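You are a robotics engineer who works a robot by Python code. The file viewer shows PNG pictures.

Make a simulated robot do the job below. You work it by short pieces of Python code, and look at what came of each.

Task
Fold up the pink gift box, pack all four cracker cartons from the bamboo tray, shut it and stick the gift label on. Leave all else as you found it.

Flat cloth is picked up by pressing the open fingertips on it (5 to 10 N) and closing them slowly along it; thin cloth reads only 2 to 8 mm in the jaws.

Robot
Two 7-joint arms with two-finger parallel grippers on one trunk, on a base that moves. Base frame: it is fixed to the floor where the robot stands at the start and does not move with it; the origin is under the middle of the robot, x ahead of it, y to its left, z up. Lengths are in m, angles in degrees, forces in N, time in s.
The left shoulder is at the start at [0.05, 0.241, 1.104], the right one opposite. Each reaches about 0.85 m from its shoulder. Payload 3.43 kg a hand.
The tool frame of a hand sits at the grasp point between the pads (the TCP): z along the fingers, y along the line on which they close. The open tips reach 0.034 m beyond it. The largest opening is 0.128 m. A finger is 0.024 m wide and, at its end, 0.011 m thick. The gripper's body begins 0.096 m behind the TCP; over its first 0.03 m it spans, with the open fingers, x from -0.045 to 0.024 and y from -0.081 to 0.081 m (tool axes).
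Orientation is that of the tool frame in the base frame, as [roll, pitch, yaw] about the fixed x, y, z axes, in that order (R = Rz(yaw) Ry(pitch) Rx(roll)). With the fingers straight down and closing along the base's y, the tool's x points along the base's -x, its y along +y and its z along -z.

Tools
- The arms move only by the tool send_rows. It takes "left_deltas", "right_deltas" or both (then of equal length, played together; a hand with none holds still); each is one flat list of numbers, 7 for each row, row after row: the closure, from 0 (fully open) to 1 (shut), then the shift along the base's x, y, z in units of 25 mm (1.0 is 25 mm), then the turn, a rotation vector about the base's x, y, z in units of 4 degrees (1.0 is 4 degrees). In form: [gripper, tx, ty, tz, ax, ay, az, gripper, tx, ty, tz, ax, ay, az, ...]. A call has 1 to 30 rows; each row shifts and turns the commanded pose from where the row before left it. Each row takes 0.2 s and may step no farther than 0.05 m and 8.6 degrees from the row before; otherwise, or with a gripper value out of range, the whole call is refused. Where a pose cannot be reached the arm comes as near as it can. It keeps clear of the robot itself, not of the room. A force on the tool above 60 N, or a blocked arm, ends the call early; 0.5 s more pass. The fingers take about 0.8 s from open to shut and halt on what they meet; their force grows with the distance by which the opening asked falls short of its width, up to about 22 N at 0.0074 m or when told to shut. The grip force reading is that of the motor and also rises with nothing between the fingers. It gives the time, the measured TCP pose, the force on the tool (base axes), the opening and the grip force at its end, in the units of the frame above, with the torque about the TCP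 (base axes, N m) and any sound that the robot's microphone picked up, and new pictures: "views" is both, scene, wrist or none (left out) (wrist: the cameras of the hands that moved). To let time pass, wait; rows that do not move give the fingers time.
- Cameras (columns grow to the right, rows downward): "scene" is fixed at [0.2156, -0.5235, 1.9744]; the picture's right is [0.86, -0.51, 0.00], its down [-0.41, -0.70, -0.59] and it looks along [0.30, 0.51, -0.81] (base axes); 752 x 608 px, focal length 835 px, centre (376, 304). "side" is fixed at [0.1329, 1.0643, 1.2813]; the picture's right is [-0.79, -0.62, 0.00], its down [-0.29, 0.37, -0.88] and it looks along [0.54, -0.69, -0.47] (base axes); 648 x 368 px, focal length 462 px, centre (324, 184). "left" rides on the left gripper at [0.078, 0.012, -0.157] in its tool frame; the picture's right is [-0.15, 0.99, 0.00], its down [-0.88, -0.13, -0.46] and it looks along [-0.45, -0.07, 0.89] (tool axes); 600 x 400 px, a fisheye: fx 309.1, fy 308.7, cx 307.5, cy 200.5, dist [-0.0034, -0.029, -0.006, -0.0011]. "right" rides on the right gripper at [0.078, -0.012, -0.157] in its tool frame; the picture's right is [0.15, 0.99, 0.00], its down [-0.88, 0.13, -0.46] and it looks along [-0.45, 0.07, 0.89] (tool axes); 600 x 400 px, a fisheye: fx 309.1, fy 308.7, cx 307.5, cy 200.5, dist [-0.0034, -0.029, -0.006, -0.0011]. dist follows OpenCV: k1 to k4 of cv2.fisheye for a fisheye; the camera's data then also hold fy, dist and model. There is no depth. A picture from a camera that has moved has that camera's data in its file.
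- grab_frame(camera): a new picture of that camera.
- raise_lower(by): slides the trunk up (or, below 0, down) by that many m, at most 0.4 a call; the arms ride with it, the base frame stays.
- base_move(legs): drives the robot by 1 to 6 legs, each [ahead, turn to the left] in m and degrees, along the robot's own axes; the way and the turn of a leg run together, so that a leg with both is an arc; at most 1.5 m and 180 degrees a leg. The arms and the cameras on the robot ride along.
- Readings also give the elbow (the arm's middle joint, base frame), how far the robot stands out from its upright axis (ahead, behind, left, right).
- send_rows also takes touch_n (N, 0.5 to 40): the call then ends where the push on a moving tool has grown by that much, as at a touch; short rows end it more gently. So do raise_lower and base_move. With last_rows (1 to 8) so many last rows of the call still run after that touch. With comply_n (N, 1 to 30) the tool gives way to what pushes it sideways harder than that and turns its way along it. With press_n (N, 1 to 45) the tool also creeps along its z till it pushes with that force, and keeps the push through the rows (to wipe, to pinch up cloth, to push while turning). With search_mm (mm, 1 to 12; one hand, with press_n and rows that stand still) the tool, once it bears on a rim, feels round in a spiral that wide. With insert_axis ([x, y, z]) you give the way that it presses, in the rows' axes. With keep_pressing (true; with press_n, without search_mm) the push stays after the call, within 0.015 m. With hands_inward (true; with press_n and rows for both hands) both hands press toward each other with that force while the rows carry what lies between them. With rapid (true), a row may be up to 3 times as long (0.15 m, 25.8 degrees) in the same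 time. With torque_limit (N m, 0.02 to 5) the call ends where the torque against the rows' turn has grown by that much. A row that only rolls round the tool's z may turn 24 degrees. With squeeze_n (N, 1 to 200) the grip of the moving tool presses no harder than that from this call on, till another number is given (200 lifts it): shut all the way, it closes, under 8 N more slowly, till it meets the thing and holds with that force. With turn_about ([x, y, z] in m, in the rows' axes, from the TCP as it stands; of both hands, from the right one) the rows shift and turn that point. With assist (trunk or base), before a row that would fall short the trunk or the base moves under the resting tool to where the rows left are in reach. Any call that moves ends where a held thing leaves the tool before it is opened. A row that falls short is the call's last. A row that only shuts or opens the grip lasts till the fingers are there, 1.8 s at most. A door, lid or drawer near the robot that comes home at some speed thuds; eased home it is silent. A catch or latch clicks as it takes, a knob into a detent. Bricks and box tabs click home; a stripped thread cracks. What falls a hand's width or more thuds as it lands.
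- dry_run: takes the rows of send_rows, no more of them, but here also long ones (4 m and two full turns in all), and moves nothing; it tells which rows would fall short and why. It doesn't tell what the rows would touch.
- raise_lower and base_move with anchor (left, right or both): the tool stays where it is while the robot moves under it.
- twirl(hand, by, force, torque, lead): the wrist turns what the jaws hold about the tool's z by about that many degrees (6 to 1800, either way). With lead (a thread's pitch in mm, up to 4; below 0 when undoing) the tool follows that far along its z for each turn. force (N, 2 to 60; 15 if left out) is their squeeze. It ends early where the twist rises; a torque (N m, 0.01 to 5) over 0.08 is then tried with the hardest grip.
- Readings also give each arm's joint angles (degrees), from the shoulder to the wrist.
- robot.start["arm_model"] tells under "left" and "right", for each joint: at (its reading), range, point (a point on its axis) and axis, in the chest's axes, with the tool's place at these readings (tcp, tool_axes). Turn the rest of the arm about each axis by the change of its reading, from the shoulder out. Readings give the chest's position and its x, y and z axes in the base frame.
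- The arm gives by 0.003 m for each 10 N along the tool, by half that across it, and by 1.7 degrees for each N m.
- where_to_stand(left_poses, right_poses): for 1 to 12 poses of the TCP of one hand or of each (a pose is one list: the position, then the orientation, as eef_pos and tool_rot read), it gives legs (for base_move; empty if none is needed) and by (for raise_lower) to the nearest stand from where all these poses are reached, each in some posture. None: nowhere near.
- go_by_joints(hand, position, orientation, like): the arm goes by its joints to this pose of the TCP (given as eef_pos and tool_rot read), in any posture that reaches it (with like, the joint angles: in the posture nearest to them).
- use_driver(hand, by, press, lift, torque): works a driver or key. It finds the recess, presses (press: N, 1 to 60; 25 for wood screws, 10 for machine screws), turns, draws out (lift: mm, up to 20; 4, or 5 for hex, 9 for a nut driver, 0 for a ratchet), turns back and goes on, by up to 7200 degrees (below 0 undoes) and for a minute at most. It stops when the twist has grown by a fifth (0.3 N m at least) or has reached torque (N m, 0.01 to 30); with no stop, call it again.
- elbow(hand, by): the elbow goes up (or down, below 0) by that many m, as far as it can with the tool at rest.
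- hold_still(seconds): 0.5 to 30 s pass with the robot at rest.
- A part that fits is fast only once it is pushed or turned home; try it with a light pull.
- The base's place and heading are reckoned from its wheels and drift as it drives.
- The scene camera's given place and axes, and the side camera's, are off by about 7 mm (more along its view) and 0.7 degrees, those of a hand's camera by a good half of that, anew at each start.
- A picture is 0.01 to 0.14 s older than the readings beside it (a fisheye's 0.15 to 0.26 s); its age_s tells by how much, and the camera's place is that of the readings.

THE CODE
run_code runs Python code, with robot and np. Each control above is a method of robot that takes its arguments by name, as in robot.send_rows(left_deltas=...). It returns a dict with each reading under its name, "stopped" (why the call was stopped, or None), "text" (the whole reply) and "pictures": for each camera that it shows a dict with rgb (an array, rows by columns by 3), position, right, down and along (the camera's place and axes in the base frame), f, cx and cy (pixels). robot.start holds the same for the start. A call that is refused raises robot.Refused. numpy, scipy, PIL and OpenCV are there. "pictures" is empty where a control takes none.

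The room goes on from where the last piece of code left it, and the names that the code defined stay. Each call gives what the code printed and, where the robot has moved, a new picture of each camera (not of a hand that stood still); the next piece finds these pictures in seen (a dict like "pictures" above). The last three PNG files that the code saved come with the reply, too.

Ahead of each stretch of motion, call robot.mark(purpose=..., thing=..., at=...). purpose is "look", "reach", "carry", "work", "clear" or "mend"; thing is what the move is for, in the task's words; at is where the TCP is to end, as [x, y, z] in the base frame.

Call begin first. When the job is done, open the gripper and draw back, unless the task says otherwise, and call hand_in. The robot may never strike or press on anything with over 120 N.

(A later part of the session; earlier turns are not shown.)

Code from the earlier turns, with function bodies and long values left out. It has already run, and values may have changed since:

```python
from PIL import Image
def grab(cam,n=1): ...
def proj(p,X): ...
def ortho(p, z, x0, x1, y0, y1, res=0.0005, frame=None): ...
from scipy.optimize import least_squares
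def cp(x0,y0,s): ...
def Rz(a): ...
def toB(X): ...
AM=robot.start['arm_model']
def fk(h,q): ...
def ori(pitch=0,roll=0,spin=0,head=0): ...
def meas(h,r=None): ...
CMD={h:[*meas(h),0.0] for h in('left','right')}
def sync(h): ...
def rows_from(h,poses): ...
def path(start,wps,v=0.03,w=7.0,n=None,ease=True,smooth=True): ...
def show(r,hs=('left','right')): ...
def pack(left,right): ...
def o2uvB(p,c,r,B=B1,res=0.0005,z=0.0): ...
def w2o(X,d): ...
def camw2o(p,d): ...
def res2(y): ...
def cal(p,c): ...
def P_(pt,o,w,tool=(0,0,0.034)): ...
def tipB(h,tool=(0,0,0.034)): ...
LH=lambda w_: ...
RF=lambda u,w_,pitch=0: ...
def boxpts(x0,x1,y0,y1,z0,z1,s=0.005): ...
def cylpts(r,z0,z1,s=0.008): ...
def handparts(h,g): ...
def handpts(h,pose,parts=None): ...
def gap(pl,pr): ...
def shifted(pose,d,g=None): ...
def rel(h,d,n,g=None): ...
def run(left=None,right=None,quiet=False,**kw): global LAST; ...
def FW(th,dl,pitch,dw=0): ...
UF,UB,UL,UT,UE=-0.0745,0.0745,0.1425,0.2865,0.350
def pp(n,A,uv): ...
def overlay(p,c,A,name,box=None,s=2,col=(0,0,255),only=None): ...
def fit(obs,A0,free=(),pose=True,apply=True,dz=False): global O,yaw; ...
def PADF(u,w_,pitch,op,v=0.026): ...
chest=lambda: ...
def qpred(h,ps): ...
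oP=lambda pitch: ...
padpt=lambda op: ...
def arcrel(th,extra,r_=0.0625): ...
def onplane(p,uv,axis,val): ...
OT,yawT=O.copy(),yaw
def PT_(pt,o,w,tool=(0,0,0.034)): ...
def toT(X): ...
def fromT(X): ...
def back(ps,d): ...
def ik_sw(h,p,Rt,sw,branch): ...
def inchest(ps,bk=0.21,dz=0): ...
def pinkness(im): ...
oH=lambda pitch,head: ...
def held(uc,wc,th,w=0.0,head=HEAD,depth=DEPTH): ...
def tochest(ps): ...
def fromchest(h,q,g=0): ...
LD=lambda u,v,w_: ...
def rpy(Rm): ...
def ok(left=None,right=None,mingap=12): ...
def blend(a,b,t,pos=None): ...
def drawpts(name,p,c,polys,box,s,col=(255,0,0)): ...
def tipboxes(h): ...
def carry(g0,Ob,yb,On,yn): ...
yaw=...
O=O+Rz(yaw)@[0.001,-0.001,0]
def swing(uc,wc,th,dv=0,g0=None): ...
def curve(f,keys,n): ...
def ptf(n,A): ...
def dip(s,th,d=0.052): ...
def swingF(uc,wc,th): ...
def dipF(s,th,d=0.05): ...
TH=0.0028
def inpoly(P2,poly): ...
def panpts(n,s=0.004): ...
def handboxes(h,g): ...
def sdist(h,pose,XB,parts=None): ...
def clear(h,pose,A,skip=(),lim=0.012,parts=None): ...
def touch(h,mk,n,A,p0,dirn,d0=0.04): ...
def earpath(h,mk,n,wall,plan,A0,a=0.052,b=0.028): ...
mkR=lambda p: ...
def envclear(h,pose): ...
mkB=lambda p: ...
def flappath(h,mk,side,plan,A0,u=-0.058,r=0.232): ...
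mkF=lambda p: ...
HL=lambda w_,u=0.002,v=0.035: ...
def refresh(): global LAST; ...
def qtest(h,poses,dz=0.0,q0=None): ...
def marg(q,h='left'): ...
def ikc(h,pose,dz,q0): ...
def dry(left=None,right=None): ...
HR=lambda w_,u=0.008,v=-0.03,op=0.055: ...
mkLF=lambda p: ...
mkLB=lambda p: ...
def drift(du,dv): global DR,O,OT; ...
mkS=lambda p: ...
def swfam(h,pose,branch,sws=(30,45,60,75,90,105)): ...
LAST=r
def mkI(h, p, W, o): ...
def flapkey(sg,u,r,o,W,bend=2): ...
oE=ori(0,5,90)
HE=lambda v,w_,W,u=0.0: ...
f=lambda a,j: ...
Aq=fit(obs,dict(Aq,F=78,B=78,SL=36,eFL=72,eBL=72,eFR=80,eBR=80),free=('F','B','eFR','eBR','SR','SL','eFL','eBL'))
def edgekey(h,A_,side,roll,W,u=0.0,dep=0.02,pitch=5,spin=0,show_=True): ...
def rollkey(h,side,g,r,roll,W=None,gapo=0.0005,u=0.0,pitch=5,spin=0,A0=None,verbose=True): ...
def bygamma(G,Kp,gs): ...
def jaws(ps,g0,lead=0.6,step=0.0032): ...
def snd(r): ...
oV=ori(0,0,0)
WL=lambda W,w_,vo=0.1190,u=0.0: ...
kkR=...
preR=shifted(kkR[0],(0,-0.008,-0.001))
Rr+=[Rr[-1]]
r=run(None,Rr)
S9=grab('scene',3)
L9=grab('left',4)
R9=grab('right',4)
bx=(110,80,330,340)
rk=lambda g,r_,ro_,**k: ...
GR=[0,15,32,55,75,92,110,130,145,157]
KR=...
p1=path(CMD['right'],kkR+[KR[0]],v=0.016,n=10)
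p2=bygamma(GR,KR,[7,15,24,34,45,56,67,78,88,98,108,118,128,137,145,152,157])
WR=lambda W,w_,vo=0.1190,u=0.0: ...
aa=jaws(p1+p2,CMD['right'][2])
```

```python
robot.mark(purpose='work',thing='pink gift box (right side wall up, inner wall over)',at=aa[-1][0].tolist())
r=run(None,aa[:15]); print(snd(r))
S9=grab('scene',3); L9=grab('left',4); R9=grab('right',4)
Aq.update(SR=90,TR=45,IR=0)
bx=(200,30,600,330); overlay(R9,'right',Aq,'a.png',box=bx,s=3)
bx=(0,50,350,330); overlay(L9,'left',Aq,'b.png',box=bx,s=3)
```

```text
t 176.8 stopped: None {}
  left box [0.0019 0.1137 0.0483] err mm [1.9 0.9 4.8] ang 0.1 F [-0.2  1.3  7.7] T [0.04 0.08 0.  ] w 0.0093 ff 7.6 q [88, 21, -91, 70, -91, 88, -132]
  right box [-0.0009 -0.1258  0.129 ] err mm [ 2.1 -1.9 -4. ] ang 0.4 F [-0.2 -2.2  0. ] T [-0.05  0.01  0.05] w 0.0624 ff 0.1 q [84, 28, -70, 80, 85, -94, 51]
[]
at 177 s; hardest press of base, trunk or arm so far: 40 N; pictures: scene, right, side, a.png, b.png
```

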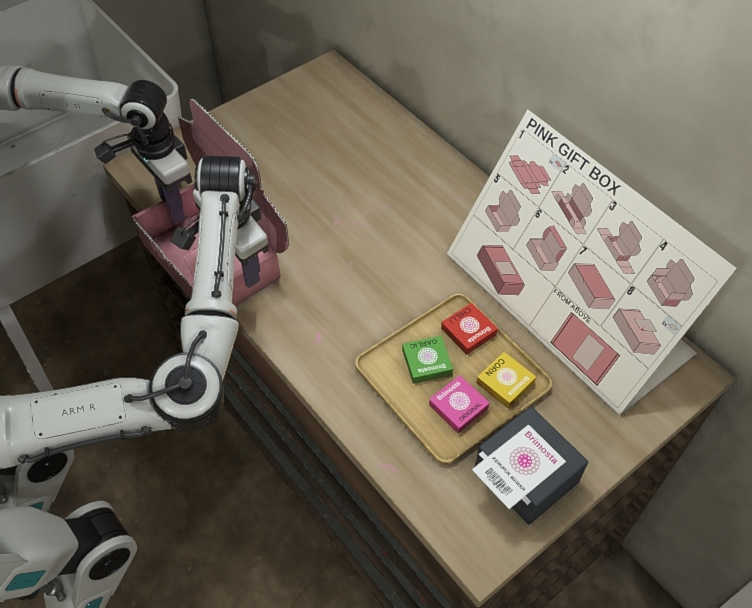

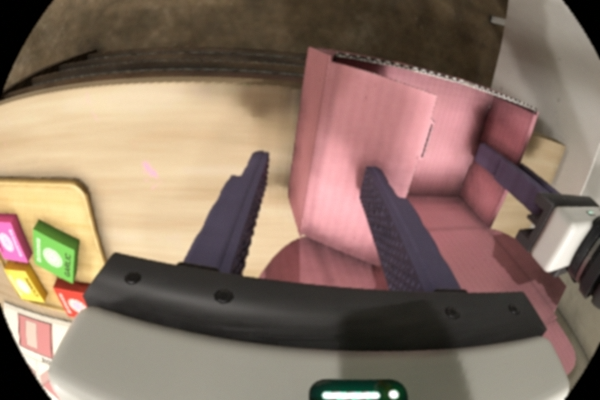

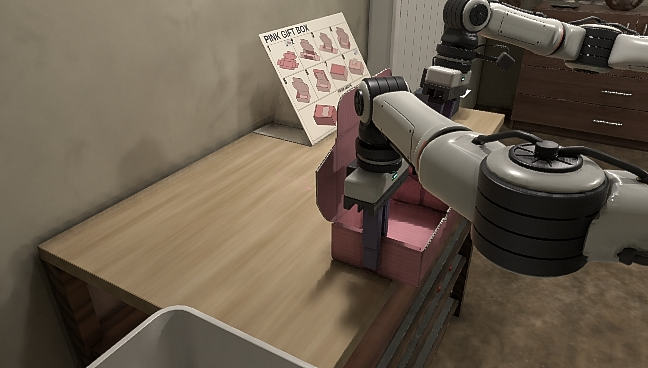

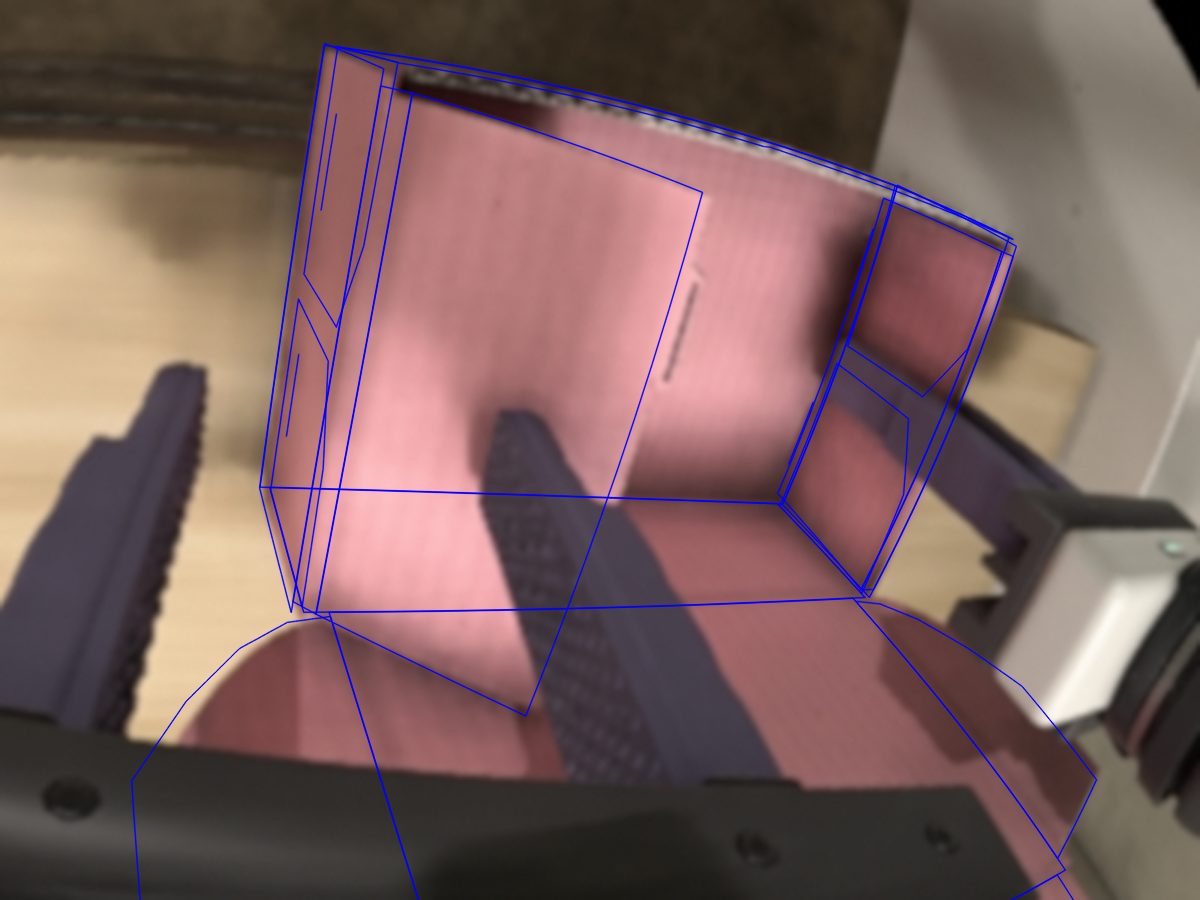

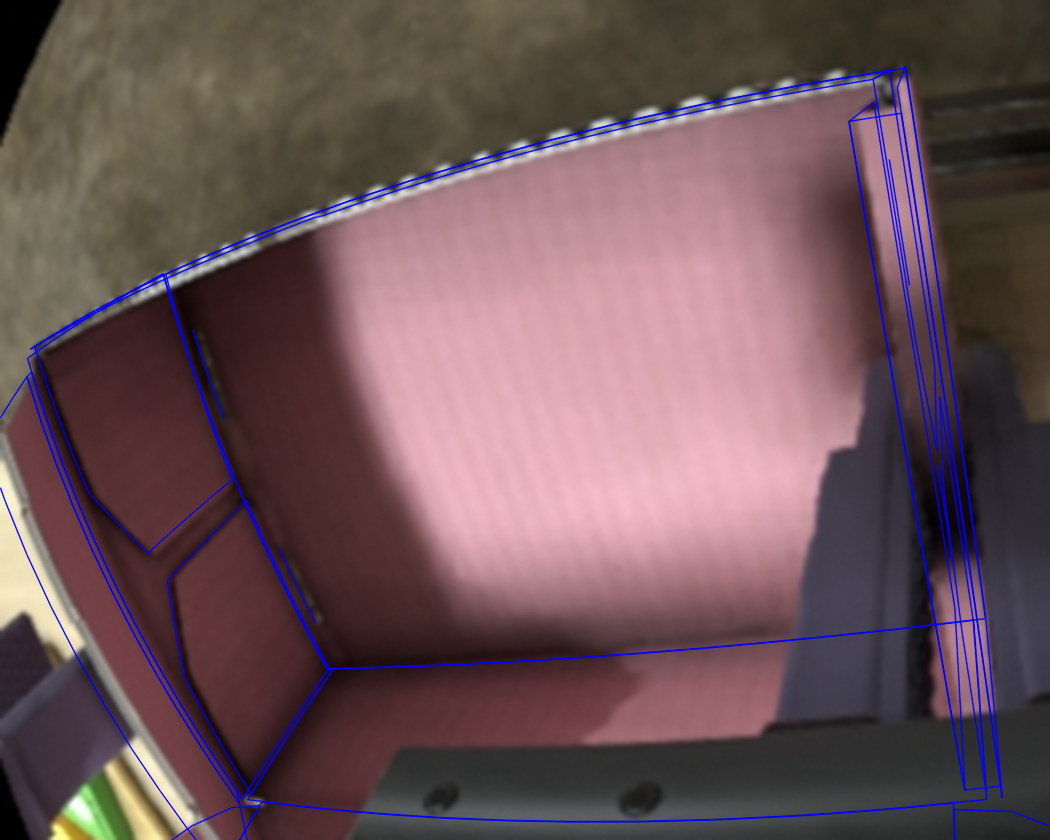

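```python
CMD['right'][0]=CMD['right'][0]+Rz(yaw)@np.array([0.0014,-0.0013,-0.0033])
fin=[WR(0.028,0.0150),WR(0.024,0.0145),WR(0.020,0.016),WR(0.016,0.0175),WR(0.012,0.019),WR(0,0.0205),WR(0,0.0205),WR(0,0.0205)]
seq=aa[15:]+fin
robot.mark(purpose='work',thing='pink gift box (right inner wall down against the ears)',at=seq[-1][0].tolist())
r=run(None,seq); print(snd(r))
S9=grab('scene',3); L9=grab('left',4); R9=grab('right',4)
Aq.update(SR=90,TR=90,IR=90)
bx=(200,30,600,330); overlay(R9,'right',None,'a.png',box=bx,s=3)
bx=(0,50,350,330); overlay(L9,'left',Aq,'b.png',box=bx,s=3)
```

```text
t 181.4 stopped: None {}
  left box [0.0011 0.1114 0.0478] err mm [ 1.1 -1.4  4.3] ang 0.7 F [ 1.  -0.1  4.7] T [-0.09  0.01  0.05] w 0.0093 ff 8.3 q [88, 22, -91, 70, -91, 88, -132]
  right box [ 0.0006 -0.1134  0.0541] err mm [ 0.6  0.4 -0.4] ang 0.3 F [-1.2 -0.1 -1.4] T [-0.24 -0.07 -0.01] w 0.0089 ff 22.6 q [81, 18, -77, 69, 78, -96, 50]
[]
at 181 s; hardest press of base, trunk or arm so far: 40 N; pictures: scene, right, side, a.png, b.png
```

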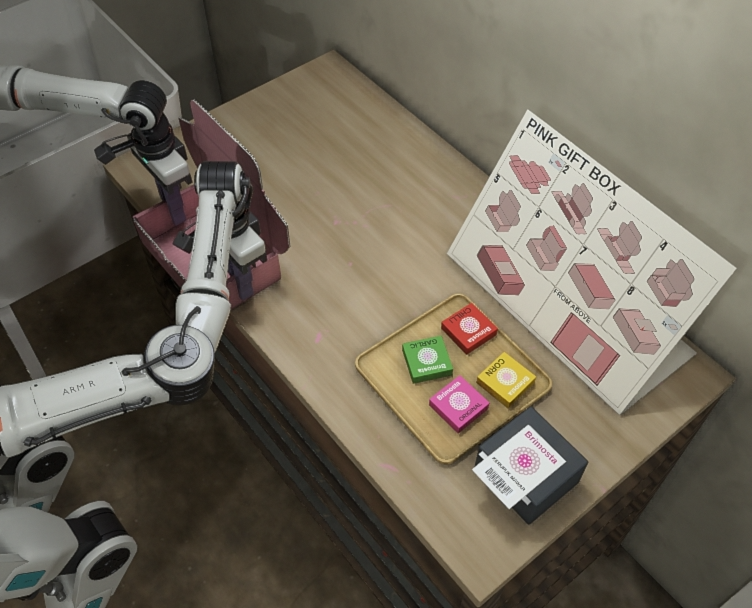

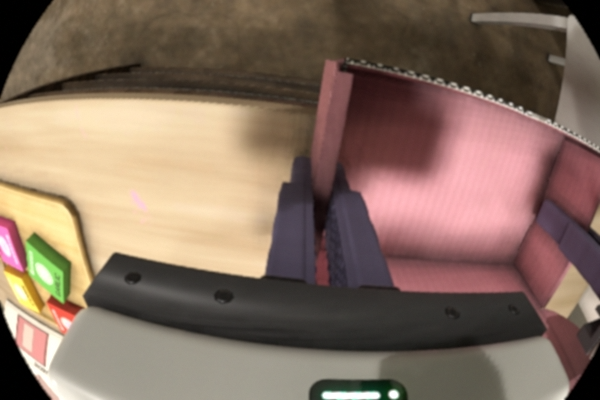

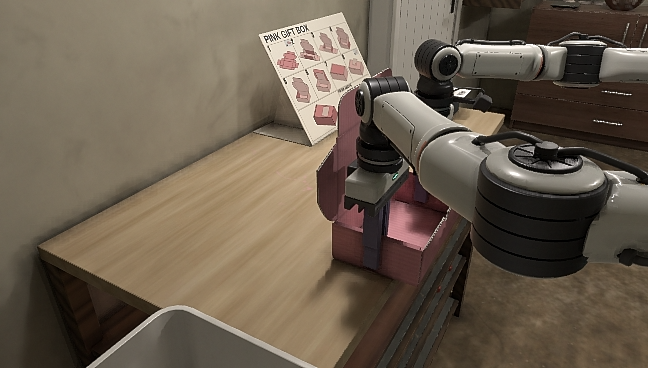

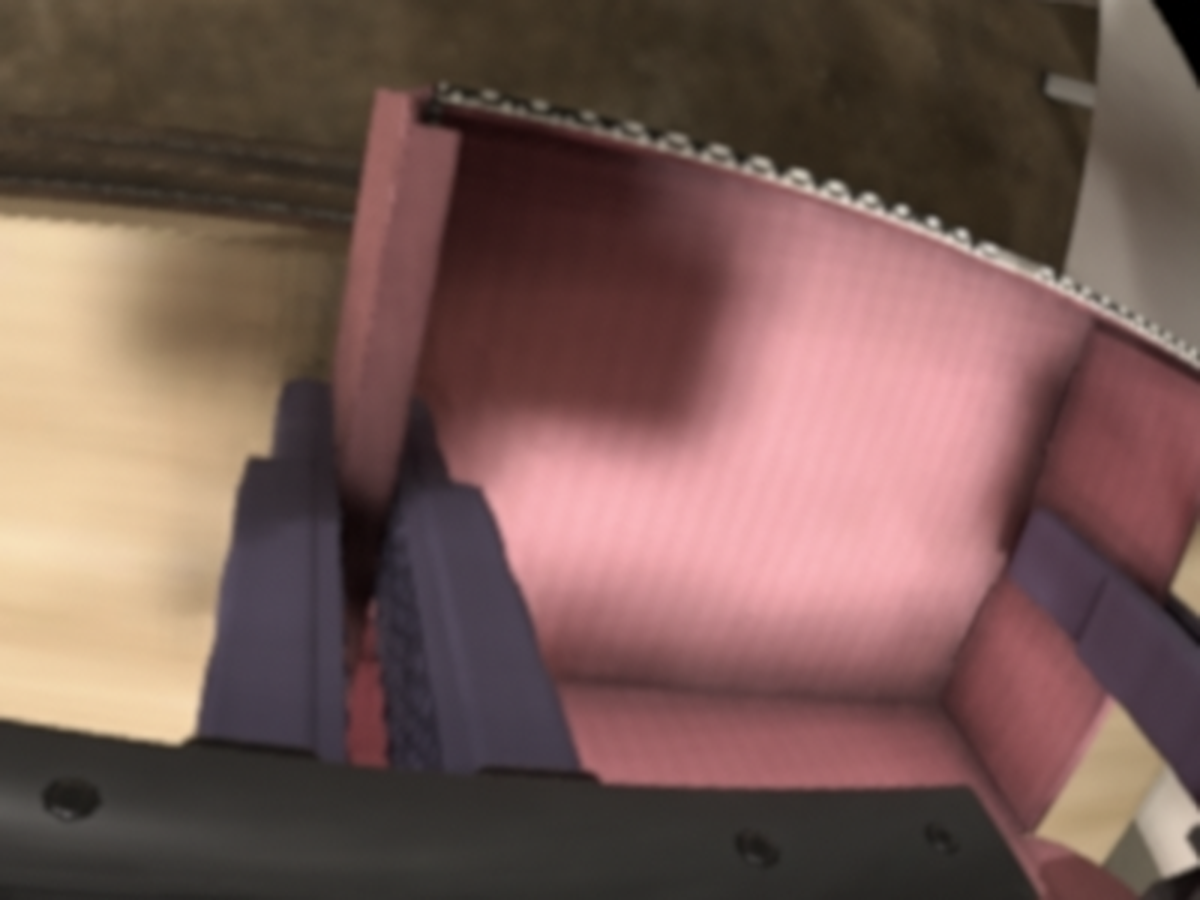

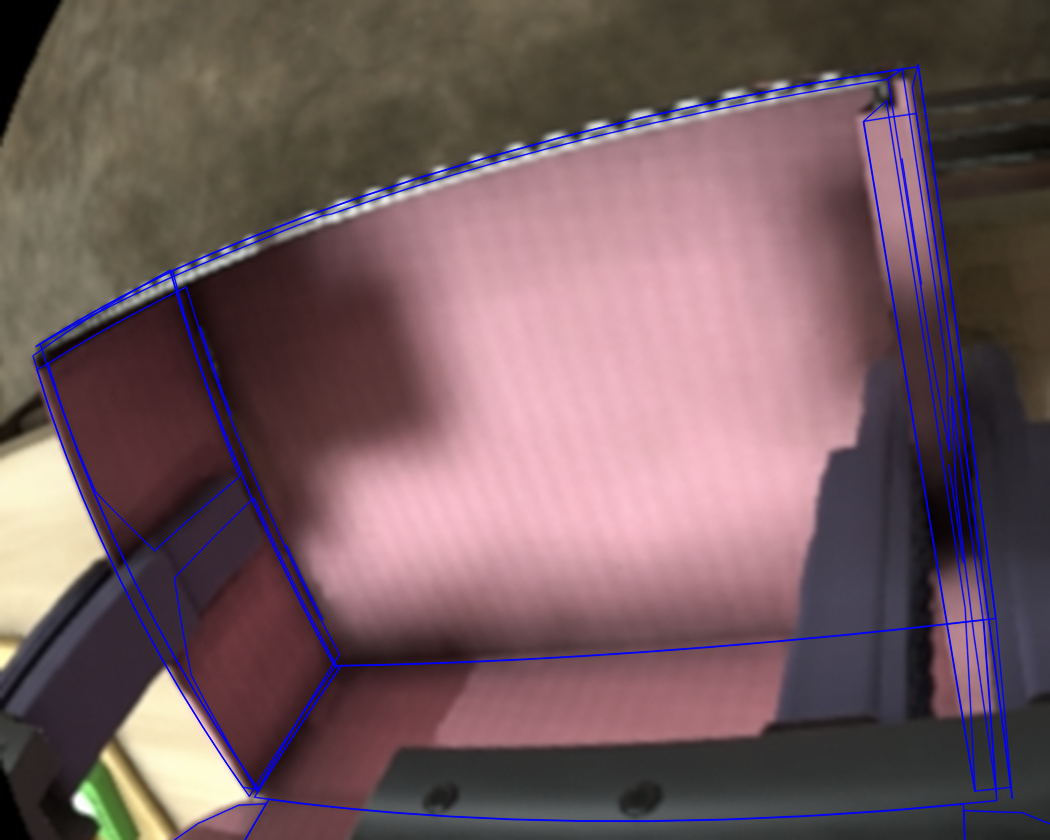

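```python
c0=tuple(CMD['right'])
b=[c0]+[shifted(c0,(0,0,-d),1.0) for d in(0.002,0.0045,0.007,0.0095,0.0115)]; b+=[b[-1]]*2
robot.mark(purpose='work',thing='pink gift box (right tabs down into their slots)',at=b[-1][0].tolist())
r=run(None,b,squeeze_n=8); print(snd(r))
```

```text
t 183.1 stopped: None {'heard': 'click, click'}
  left box [0.001  0.1113 0.0477] err mm [ 1.  -1.5  4.2] ang 0.3 F [ 0.7 -1.7  5. ] T [ 0.07 -0.04  0.02] w 0.0093 ff 7.8 q [88, 21, -91, 70, -91, 88, -132]
  right box [ 0.001  -0.1139  0.0477] err mm [ 1.  -0.2  4.7] ang 0.3 F [-0.2 -2.3  9.7] T [-0.07  0.    0.01] w 0.0098 ff 8.4 q [80, 18, -77, 69, 78, -95, 50]
['heard: click, click']
at 183 s; hardest press of base, trunk or arm so far: 40 N; pictures: scene, right, side
```

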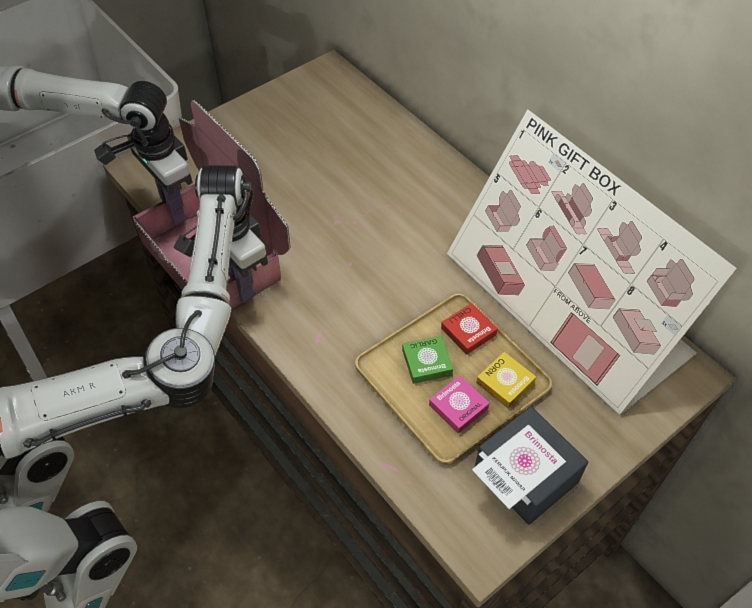

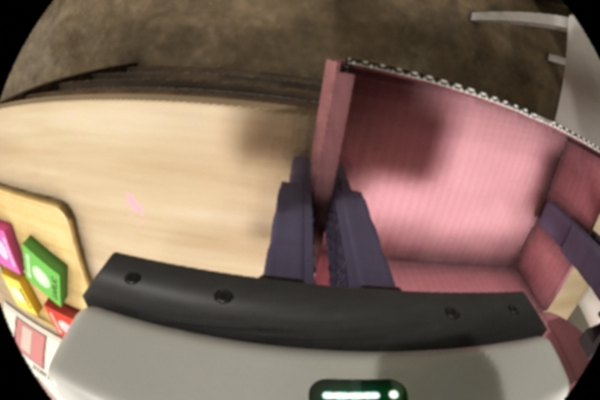

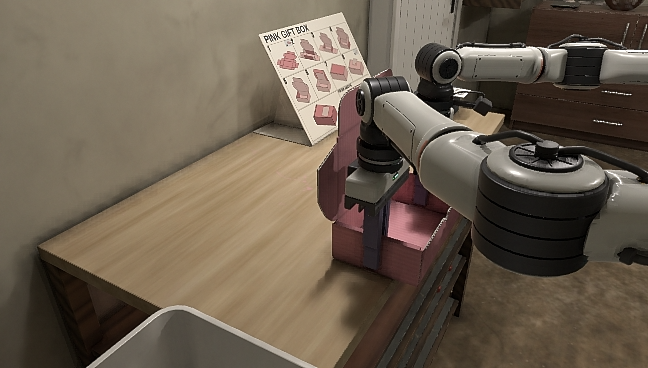

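```python
Aq=dict(F=88,B=90,eFL=90,eBL=90,eFR=90,eBR=90,SL=90,TL=90,IL=90,SR=90,TR=90,IR=90,lid=0,tuck=0,dL=0,dR=0)
def panelpose(n,A_,uv,zdir,ysign,W,tool=(0,0,0.034)):
    """pinch of panel n: tip at flat point uv, fingers along flat direction zdir"""
    Rp,t=ptf(n,A_); z=Rp@np.array([*zdir,0.]); z/=np.linalg.norm(z); y=Rp[:,2]*ysign; o=np.c_[np.cross(y,z),y,z]
    return P_(Rp@np.array([*uv,-TH/2])+t,o,W,tool)
def dustpose(h,dl,lid,tilt=20,s_=0.088,d_=0.036,W=0.0,A0=None):
    sg=1 if h=='left' else -1; n='dL' if h=='left' else 'dR'; A_=dict(A0 or Aq); A_[n]=dl; A_['lid']=lid; t=np.radians(tilt)
    return panelpose(n,A_,(UL+s_,sg*(0.105+d_)),(-np.cos(t),-sg*np.sin(t)),1,W)
def tuckpose(th,ys,beta=90,x=0.036,v=0.068,W=0.0,lid=0):
    b=np.radians(beta); return panelpose('tuck',dict(Aq,tuck=th,lid=lid),(UT+x,v),(-np.cos(b),-np.sin(b)),ys,W)
def trace(h,poses,d,dz,q0=None):
    q=np.array(LAST[h+'_joint angles']) if q0 is None else np.array(q0,float); c,Ax=chest()
    for ps in back(poses,d):
        q,e=ikc(h,ps,dz,q); a,b,pts=fk(h,q)
        print('   ',q.round().astype(int).tolist(),'err',round(e,1),'marg',round(marg(q,h)),'elbow',toB(pts[3]@Ax+c+[0,0,dz]).round(2))
    return q
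c,Ax=chest(); print('shoulder box',toB(np.array(AM['left']['point'][1])@Ax+c).round(3),toB(np.array(AM['right']['point'][1])@Ax+c).round(3))
for h in('left','right'):
    p_=dustpose(h,0,0); print(h,'camera side',(Rz(yaw).T@p_[1][:,0]).round(2))
for dz in(0,0.1):
  for h in('left','right'):
    print(h,'dust dz',dz); trace(h,[dustpose(h,dl,l) for dl,l in((0,0),(45,0),(95,0),(95,25),(93,48))],-0.03,dz)
```

```text
shoulder box [-0.509  0.226  0.304] [-0.505 -0.257  0.304]
left camera side [ 0.   -0.94  0.34]
right camera side [-0.   -0.94 -0.34]
left dust dz 0
    [103, 26, -94, 52, -64, 89, -63] err 0.0 marg 26 elbow [-0.23  0.35  0.37]
    [106, 38, -94, 85, -79, 76, 2] err 0.0 marg 39 elbow [-0.26  0.4   0.37]
    [113, 27, -102, 91, -88, 81, 68] err 0.0 marg 34 elbow [-0.24  0.35  0.41]
    [113, 33, -111, 124, -124, 77, 103] err 0.0 marg 20 elbow [-0.26  0.38  0.41]
    [111, 19, -135, 135, -161, 92, 138] err 0.0 marg 3 elbow [-0.23  0.32  0.4 ]
right dust dz 0
    [98, 25, -84, 54, 108, -91, -57] err 0.0 marg 24 elbow [-0.22 -0.36  0.35]
    [105, 35, -93, 85, 99, -77, 6] err 0.0 marg 38 elbow [-0.25 -0.42  0.37]
    [113, 23, -102, 89, 92, -81, 71] err 0.0 marg 34 elbow [-0.23 -0.36  0.41]
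    [110, 29, -106, 122, 56, -81, 105] err 0.0 marg 22 elbow [-0.24 -0.39  0.39]
    [100, 21, -123, 133, 17, -99, 127] err 0.0 marg 11 elbow [-0.21 -0.35  0.35]
left dust dz 0.1
    [92, 28, -94, 57, -69, 80, -64] err 0.0 marg 35 elbow [-0.23  0.36  0.41]
    [92, 39, -93, 88, -89, 69, 4] err 0.0 marg 46 elbow [-0.26  0.41  0.41]
    [98, 28, -100, 94, -103, 77, 73] err 0.0 marg 38 elbow [-0.23  0.36  0.44]
    [101, 30, -119, 122, -141, 74, 112] err 0.0 marg 22 elbow [-0.24  0.37  0.45]
    [101, 5, -146, 124, -163, 93, 152] err 12.2 marg 1 elbow [-0.2   0.24  0.45]
right dust dz 0.1
    [90, 27, -89, 59, 107, -80, -59] err 0.0 marg 35 elbow [-0.22 -0.38  0.41]
    [95, 36, -96, 89, 91, -67, 8] err 0.0 marg 48 elbow [-0.24 -0.42  0.42]
    [98, 24, -100, 92, 78, -78, 76] err 0.0 marg 37 elbow [-0.22 -0.36  0.44]
    [95, 27, -112, 120, 39, -80, 111] err 0.0 marg 24 elbow [-0.22 -0.38  0.42]
    [78, 23, -123, 122, -2, -99, 123] err 0.0 marg 16 elbow [-0.22 -0.36  0.34]
at 183 s; hardest press of base, trunk or arm so far: 40 N; pictures: none, as the robot has not moved
```

```python
rest={h:meas(h) for h in('left','right')}; restB={h:toB(rest[h][0]) for h in rest}; print(restB)
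tgt=fromT(toT(O)+[0.2,-0.03,0])
robot.mark(purpose='carry',thing='pink gift box',at=(rest['right'][0]+tgt-O).tolist())
r=run([shifted(CMD['left'],(0,0,d)) for d in(0.005,0.011,0.016)],[shifted(CMD['right'],(0,0,d)) for d in(0.005,0.011,0.016)])
if not r['stopped']:
    r=robot.base_move(legs=[[0.2,0]]); LAST=r; print(r['stopped'],snd(r))
    r=robot.hold_still(seconds=0.5); LAST=r; sync('left'); sync('right'); show(r); print(r['robot x, y, heading'],toT([*r['robot x, y, heading'][:2],0]).round(3))
```

```text
{'left': array([0.001 , 0.1113, 0.0477]), 'right': array([ 0.001 , -0.1139,  0.0477])}
t 184.7 stopped: None {}
  left box [-0.0012  0.1133  0.0607] err mm [-1.2  0.5  1.2] ang 0.3 F [ 0.9 -1.9 -0.4] T [0.06 0.02 0.06] w 0.0093 ff 8.3 q [90, 22, -90, 71, -90, 89, -131]
  right box [ 0.0012 -0.1129  0.0594] err mm [1.2 0.8 0.4] ang 0.5 F [-1.1  2.2 -0.2] T [0.06 0.03 0.06] w 0.0092 ff 7.7 q [82, 18, -78, 69, 80, -96, 50]
None []
t 187.1 stopped: None {}
  left box [0.1998 0.1147 0.0602] err mm [0. 0. 0.] ang 0.0 F [-0.5 -2.3 -1.1] T [0.06 0.02 0.1 ] w 0.0093 ff 7.9 q [90, 22, -90, 70, -90, 89, -132]
  right box [ 0.1984 -0.1114  0.059 ] err mm [0. 0. 0.] ang 0.0 F [-0.3  2.4  0.5] T [0.09 0.06 0.03] w 0.0092 ff 8.5 q [82, 18, -78, 69, 80, -96, 50]
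[0.1039, 0.3688, 9.0] [-0.501 -0.056 -0.802]
at 187 s; hardest press of base, trunk or arm so far: 40 N; pictures: scene, right, left, side
```

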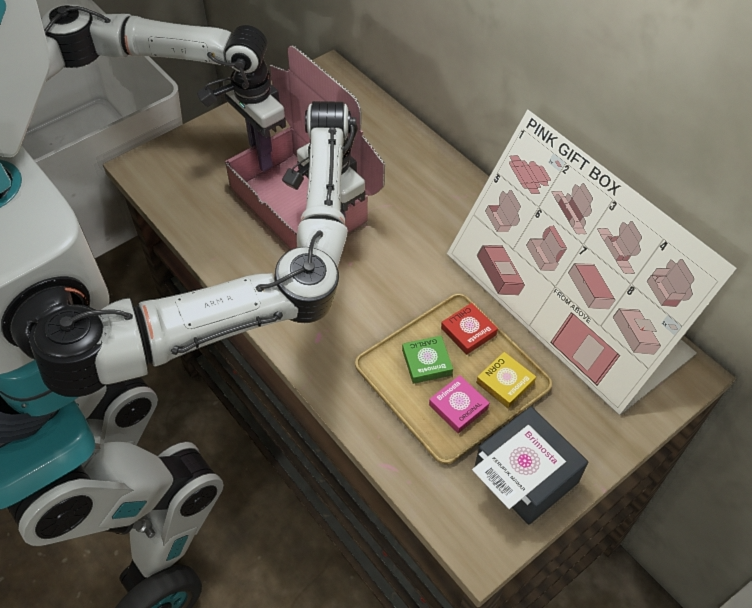

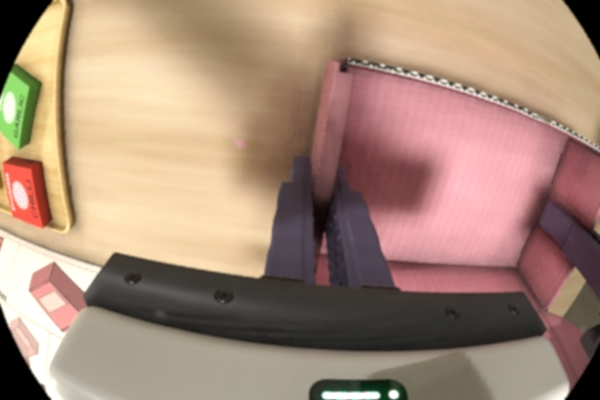

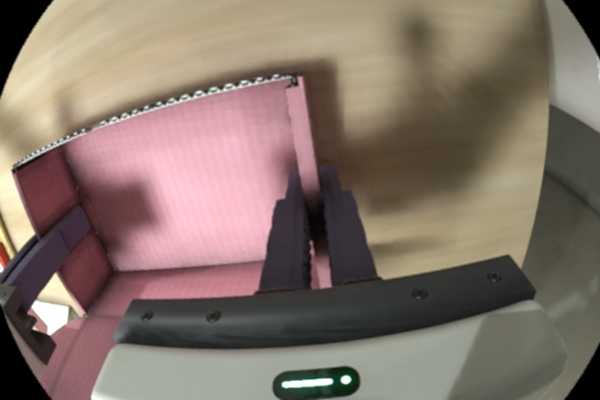

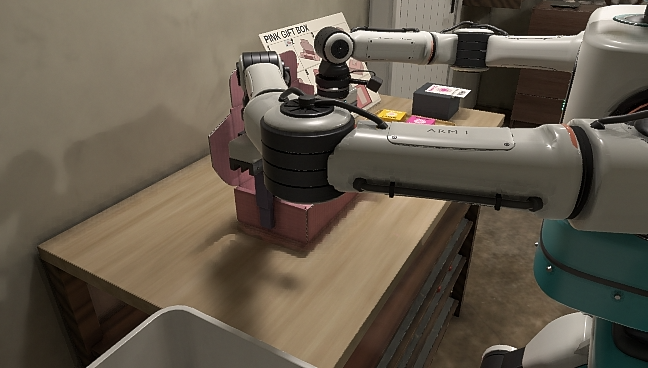

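```python
S9=grab('scene',8); R9=grab('right',4); D9=grab('side',4)
bx=(385,295,545,440); overlay(S9,'scene',None,'a.png',box=bx,s=8)
im=ortho(cal(S9,'scene'),0.021,-0.1,0.2,-0.65,-0.35,res=0.0003,frame=fromT); Image.fromarray(im).save('b.png')
bx=(0,0,120,260); overlay(R9,'right',None,'c.png',box=bx,s=4)
```

```text
at 187 s; hardest press of base, trunk or arm so far: 40 N; pictures: a.png, b.png, c.png
```

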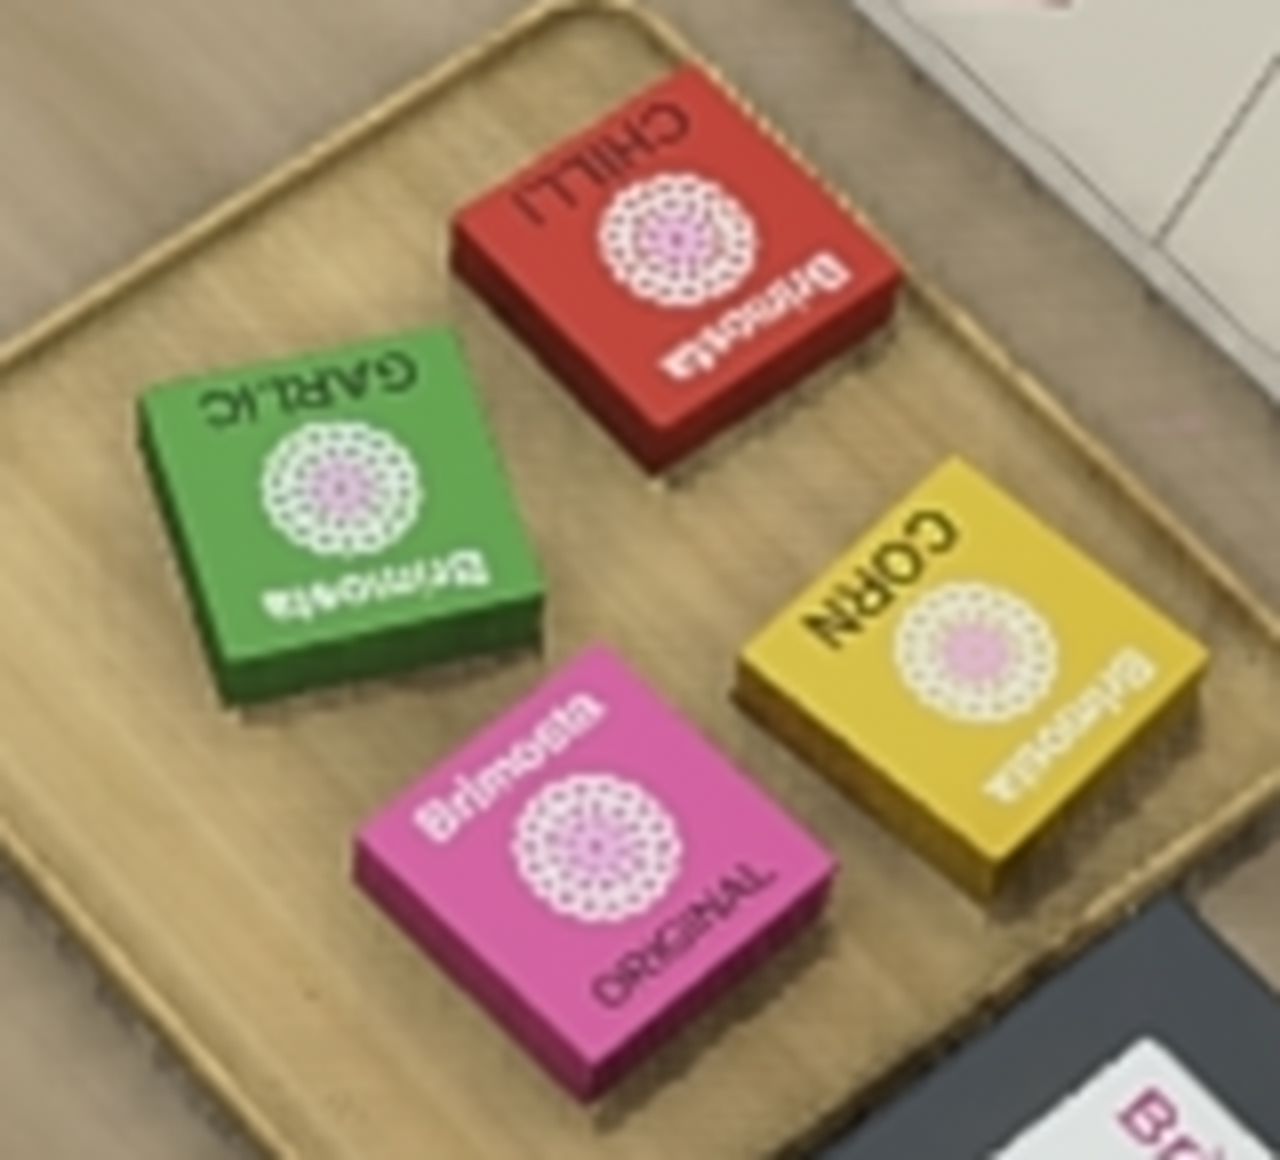

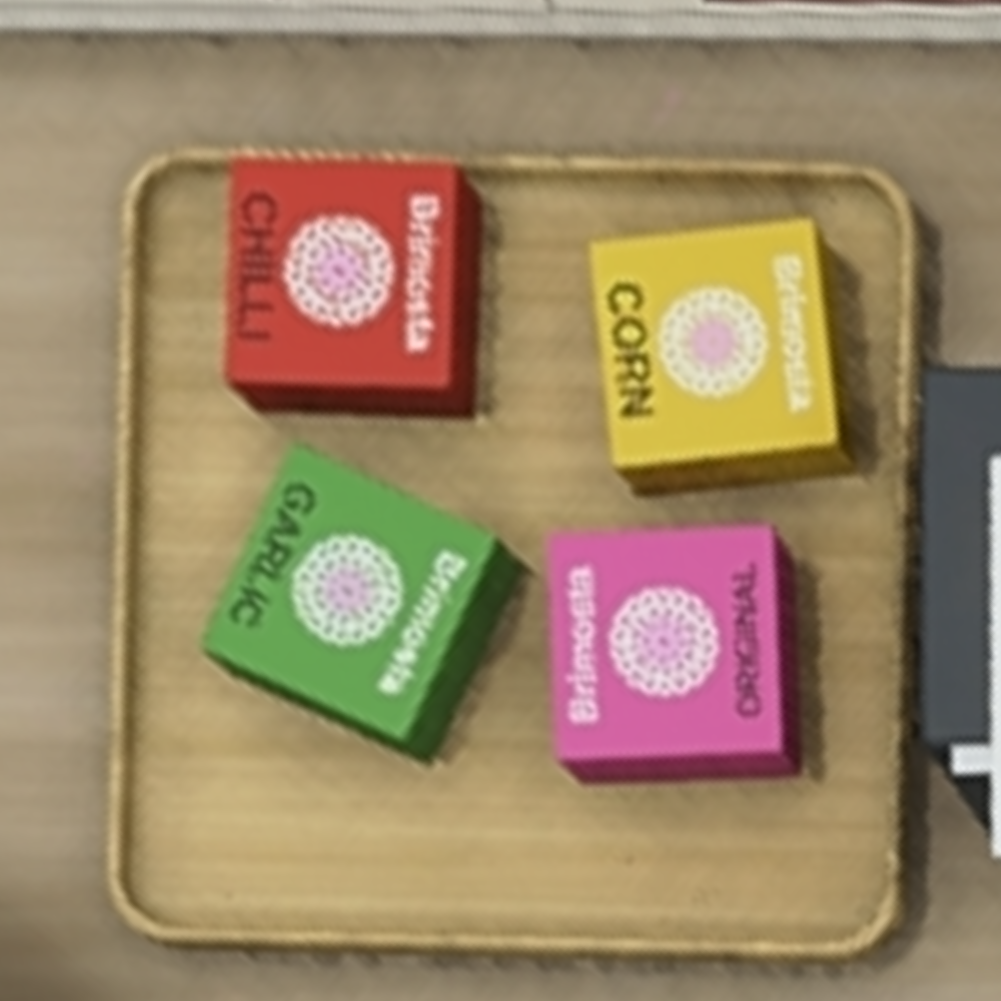

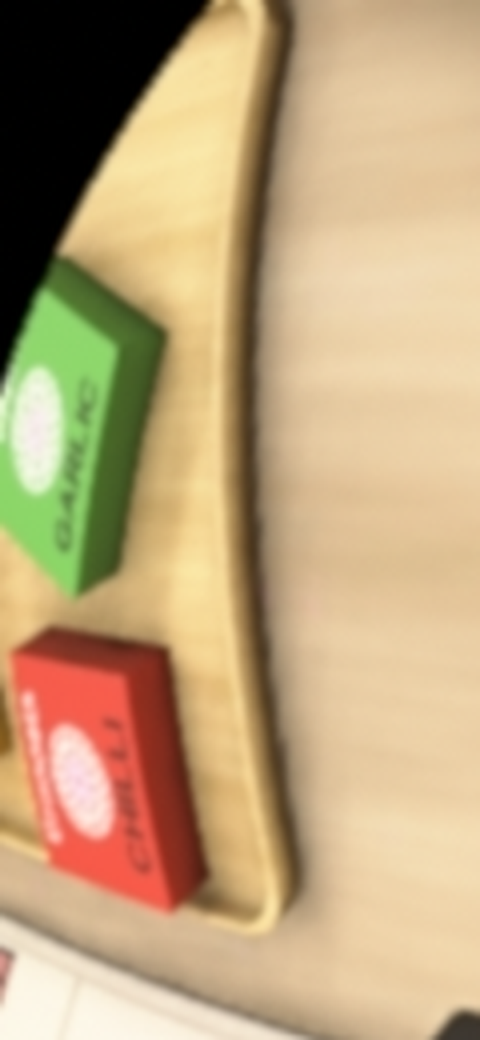

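```python
pl,pr_=meas('left')[0],meas('right')[0]
d=toB(pl)-toB(pr_); yaw=yaw+np.arctan2(-d[0],d[1])*0.5+np.radians(0.1); mid=(pl+pr_)/2
O=np.array([*(mid-Rz(yaw)@[0.001,0,0])[:2],O[2]]); print('box T',toT(O).round(4),np.degrees(yaw-yawT).round(2))
cS=cp(385,295,8); cR=cp(0,0,4); Sq=cal(S9,'scene'); Rq=cal(R9,'right')
# corners: back-left, back-right, front-right, front-left (tops), then the front-right bottom
CO={'red':[(690,63),(905,272),(660,425),(453,222),(655,474)],'green':[(447,324),(546,590),(229,660),(140,390),(231,710)],
    'yellow':[(955,452),(1210,656),(996,857),(739,653),(988,904)],'pink':[(598,643),(840,862),(592,1061),(357,843),(587,1105)]}
RO={'red':{0:(170,910),3:(127,673),2:(12,653)},'green':{0:(76,599),3:(118,350)}}
names=list(CO)
def cpts(x,i):
    a,b,top,th=x[:4]; cu,cv,an=x[6+3*i:9+3*i]
    L=np.array([(a,b,0),(a,-b,0),(-a,-b,0),(-a,b,0),(-a,-b,-2*th)])/2
    return fromT(L@Rz(an).T+[cu,cv,top])
def f(x):
    r_=[]
    for i,n in enumerate(names):
        X=cpts(x,i); r_+=list((proj(Sq,X)-np.array([cS(*p) for p in CO[n]])).ravel()*2)
        for j,p in RO.get(n,{}).items(): r_+=list((proj(Rq,X[j]+Rz(yawT)@[x[4],x[5],0])[0]-cR(*p))*0.7)
    return np.r_[r_,x[4]*200,x[5]*200]
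x0=np.r_[.067,.067,.022,.022,0,0,0.12,-0.45,0,0.023,-0.455,-0.45,0.10,-0.565,0.1,0.007,-0.55,0.05]
s=least_squares(f,x0,x_scale=0.01); x=s.x; print(x[:6].round(4),np.abs(f(x)).max().round(1))
CART={n:np.array([x[6+3*i],x[7+3*i],np.degrees(x[8+3*i])]) for i,n in enumerate(names)}; CD=x[:4]
for n in CART: print(n,CART[n].round(4))
Aq2=dict(Aq,dw=12)
overlay(S9,'scene',Aq2,'a.png',box=(200,30,420,270),s=5); overlay(R9,'right',Aq2,'b.png',box=(250,30,600,330),s=3)
```

```text
box T [ 0.0574 -0.0393  0.    ] 0.02
[ 0.0672  0.067   0.0184  0.0178  0.0001 -0.0021] 1.5
red [ 0.1197 -0.4512 -1.3357]
green [  0.024   -0.4535 -23.9322]
yellow [ 0.0988 -0.563   6.1399]
pink [ 0.0083 -0.5487  2.7497]
at 187 s; hardest press of base, trunk or arm so far: 40 N; pictures: a.png, b.png
```

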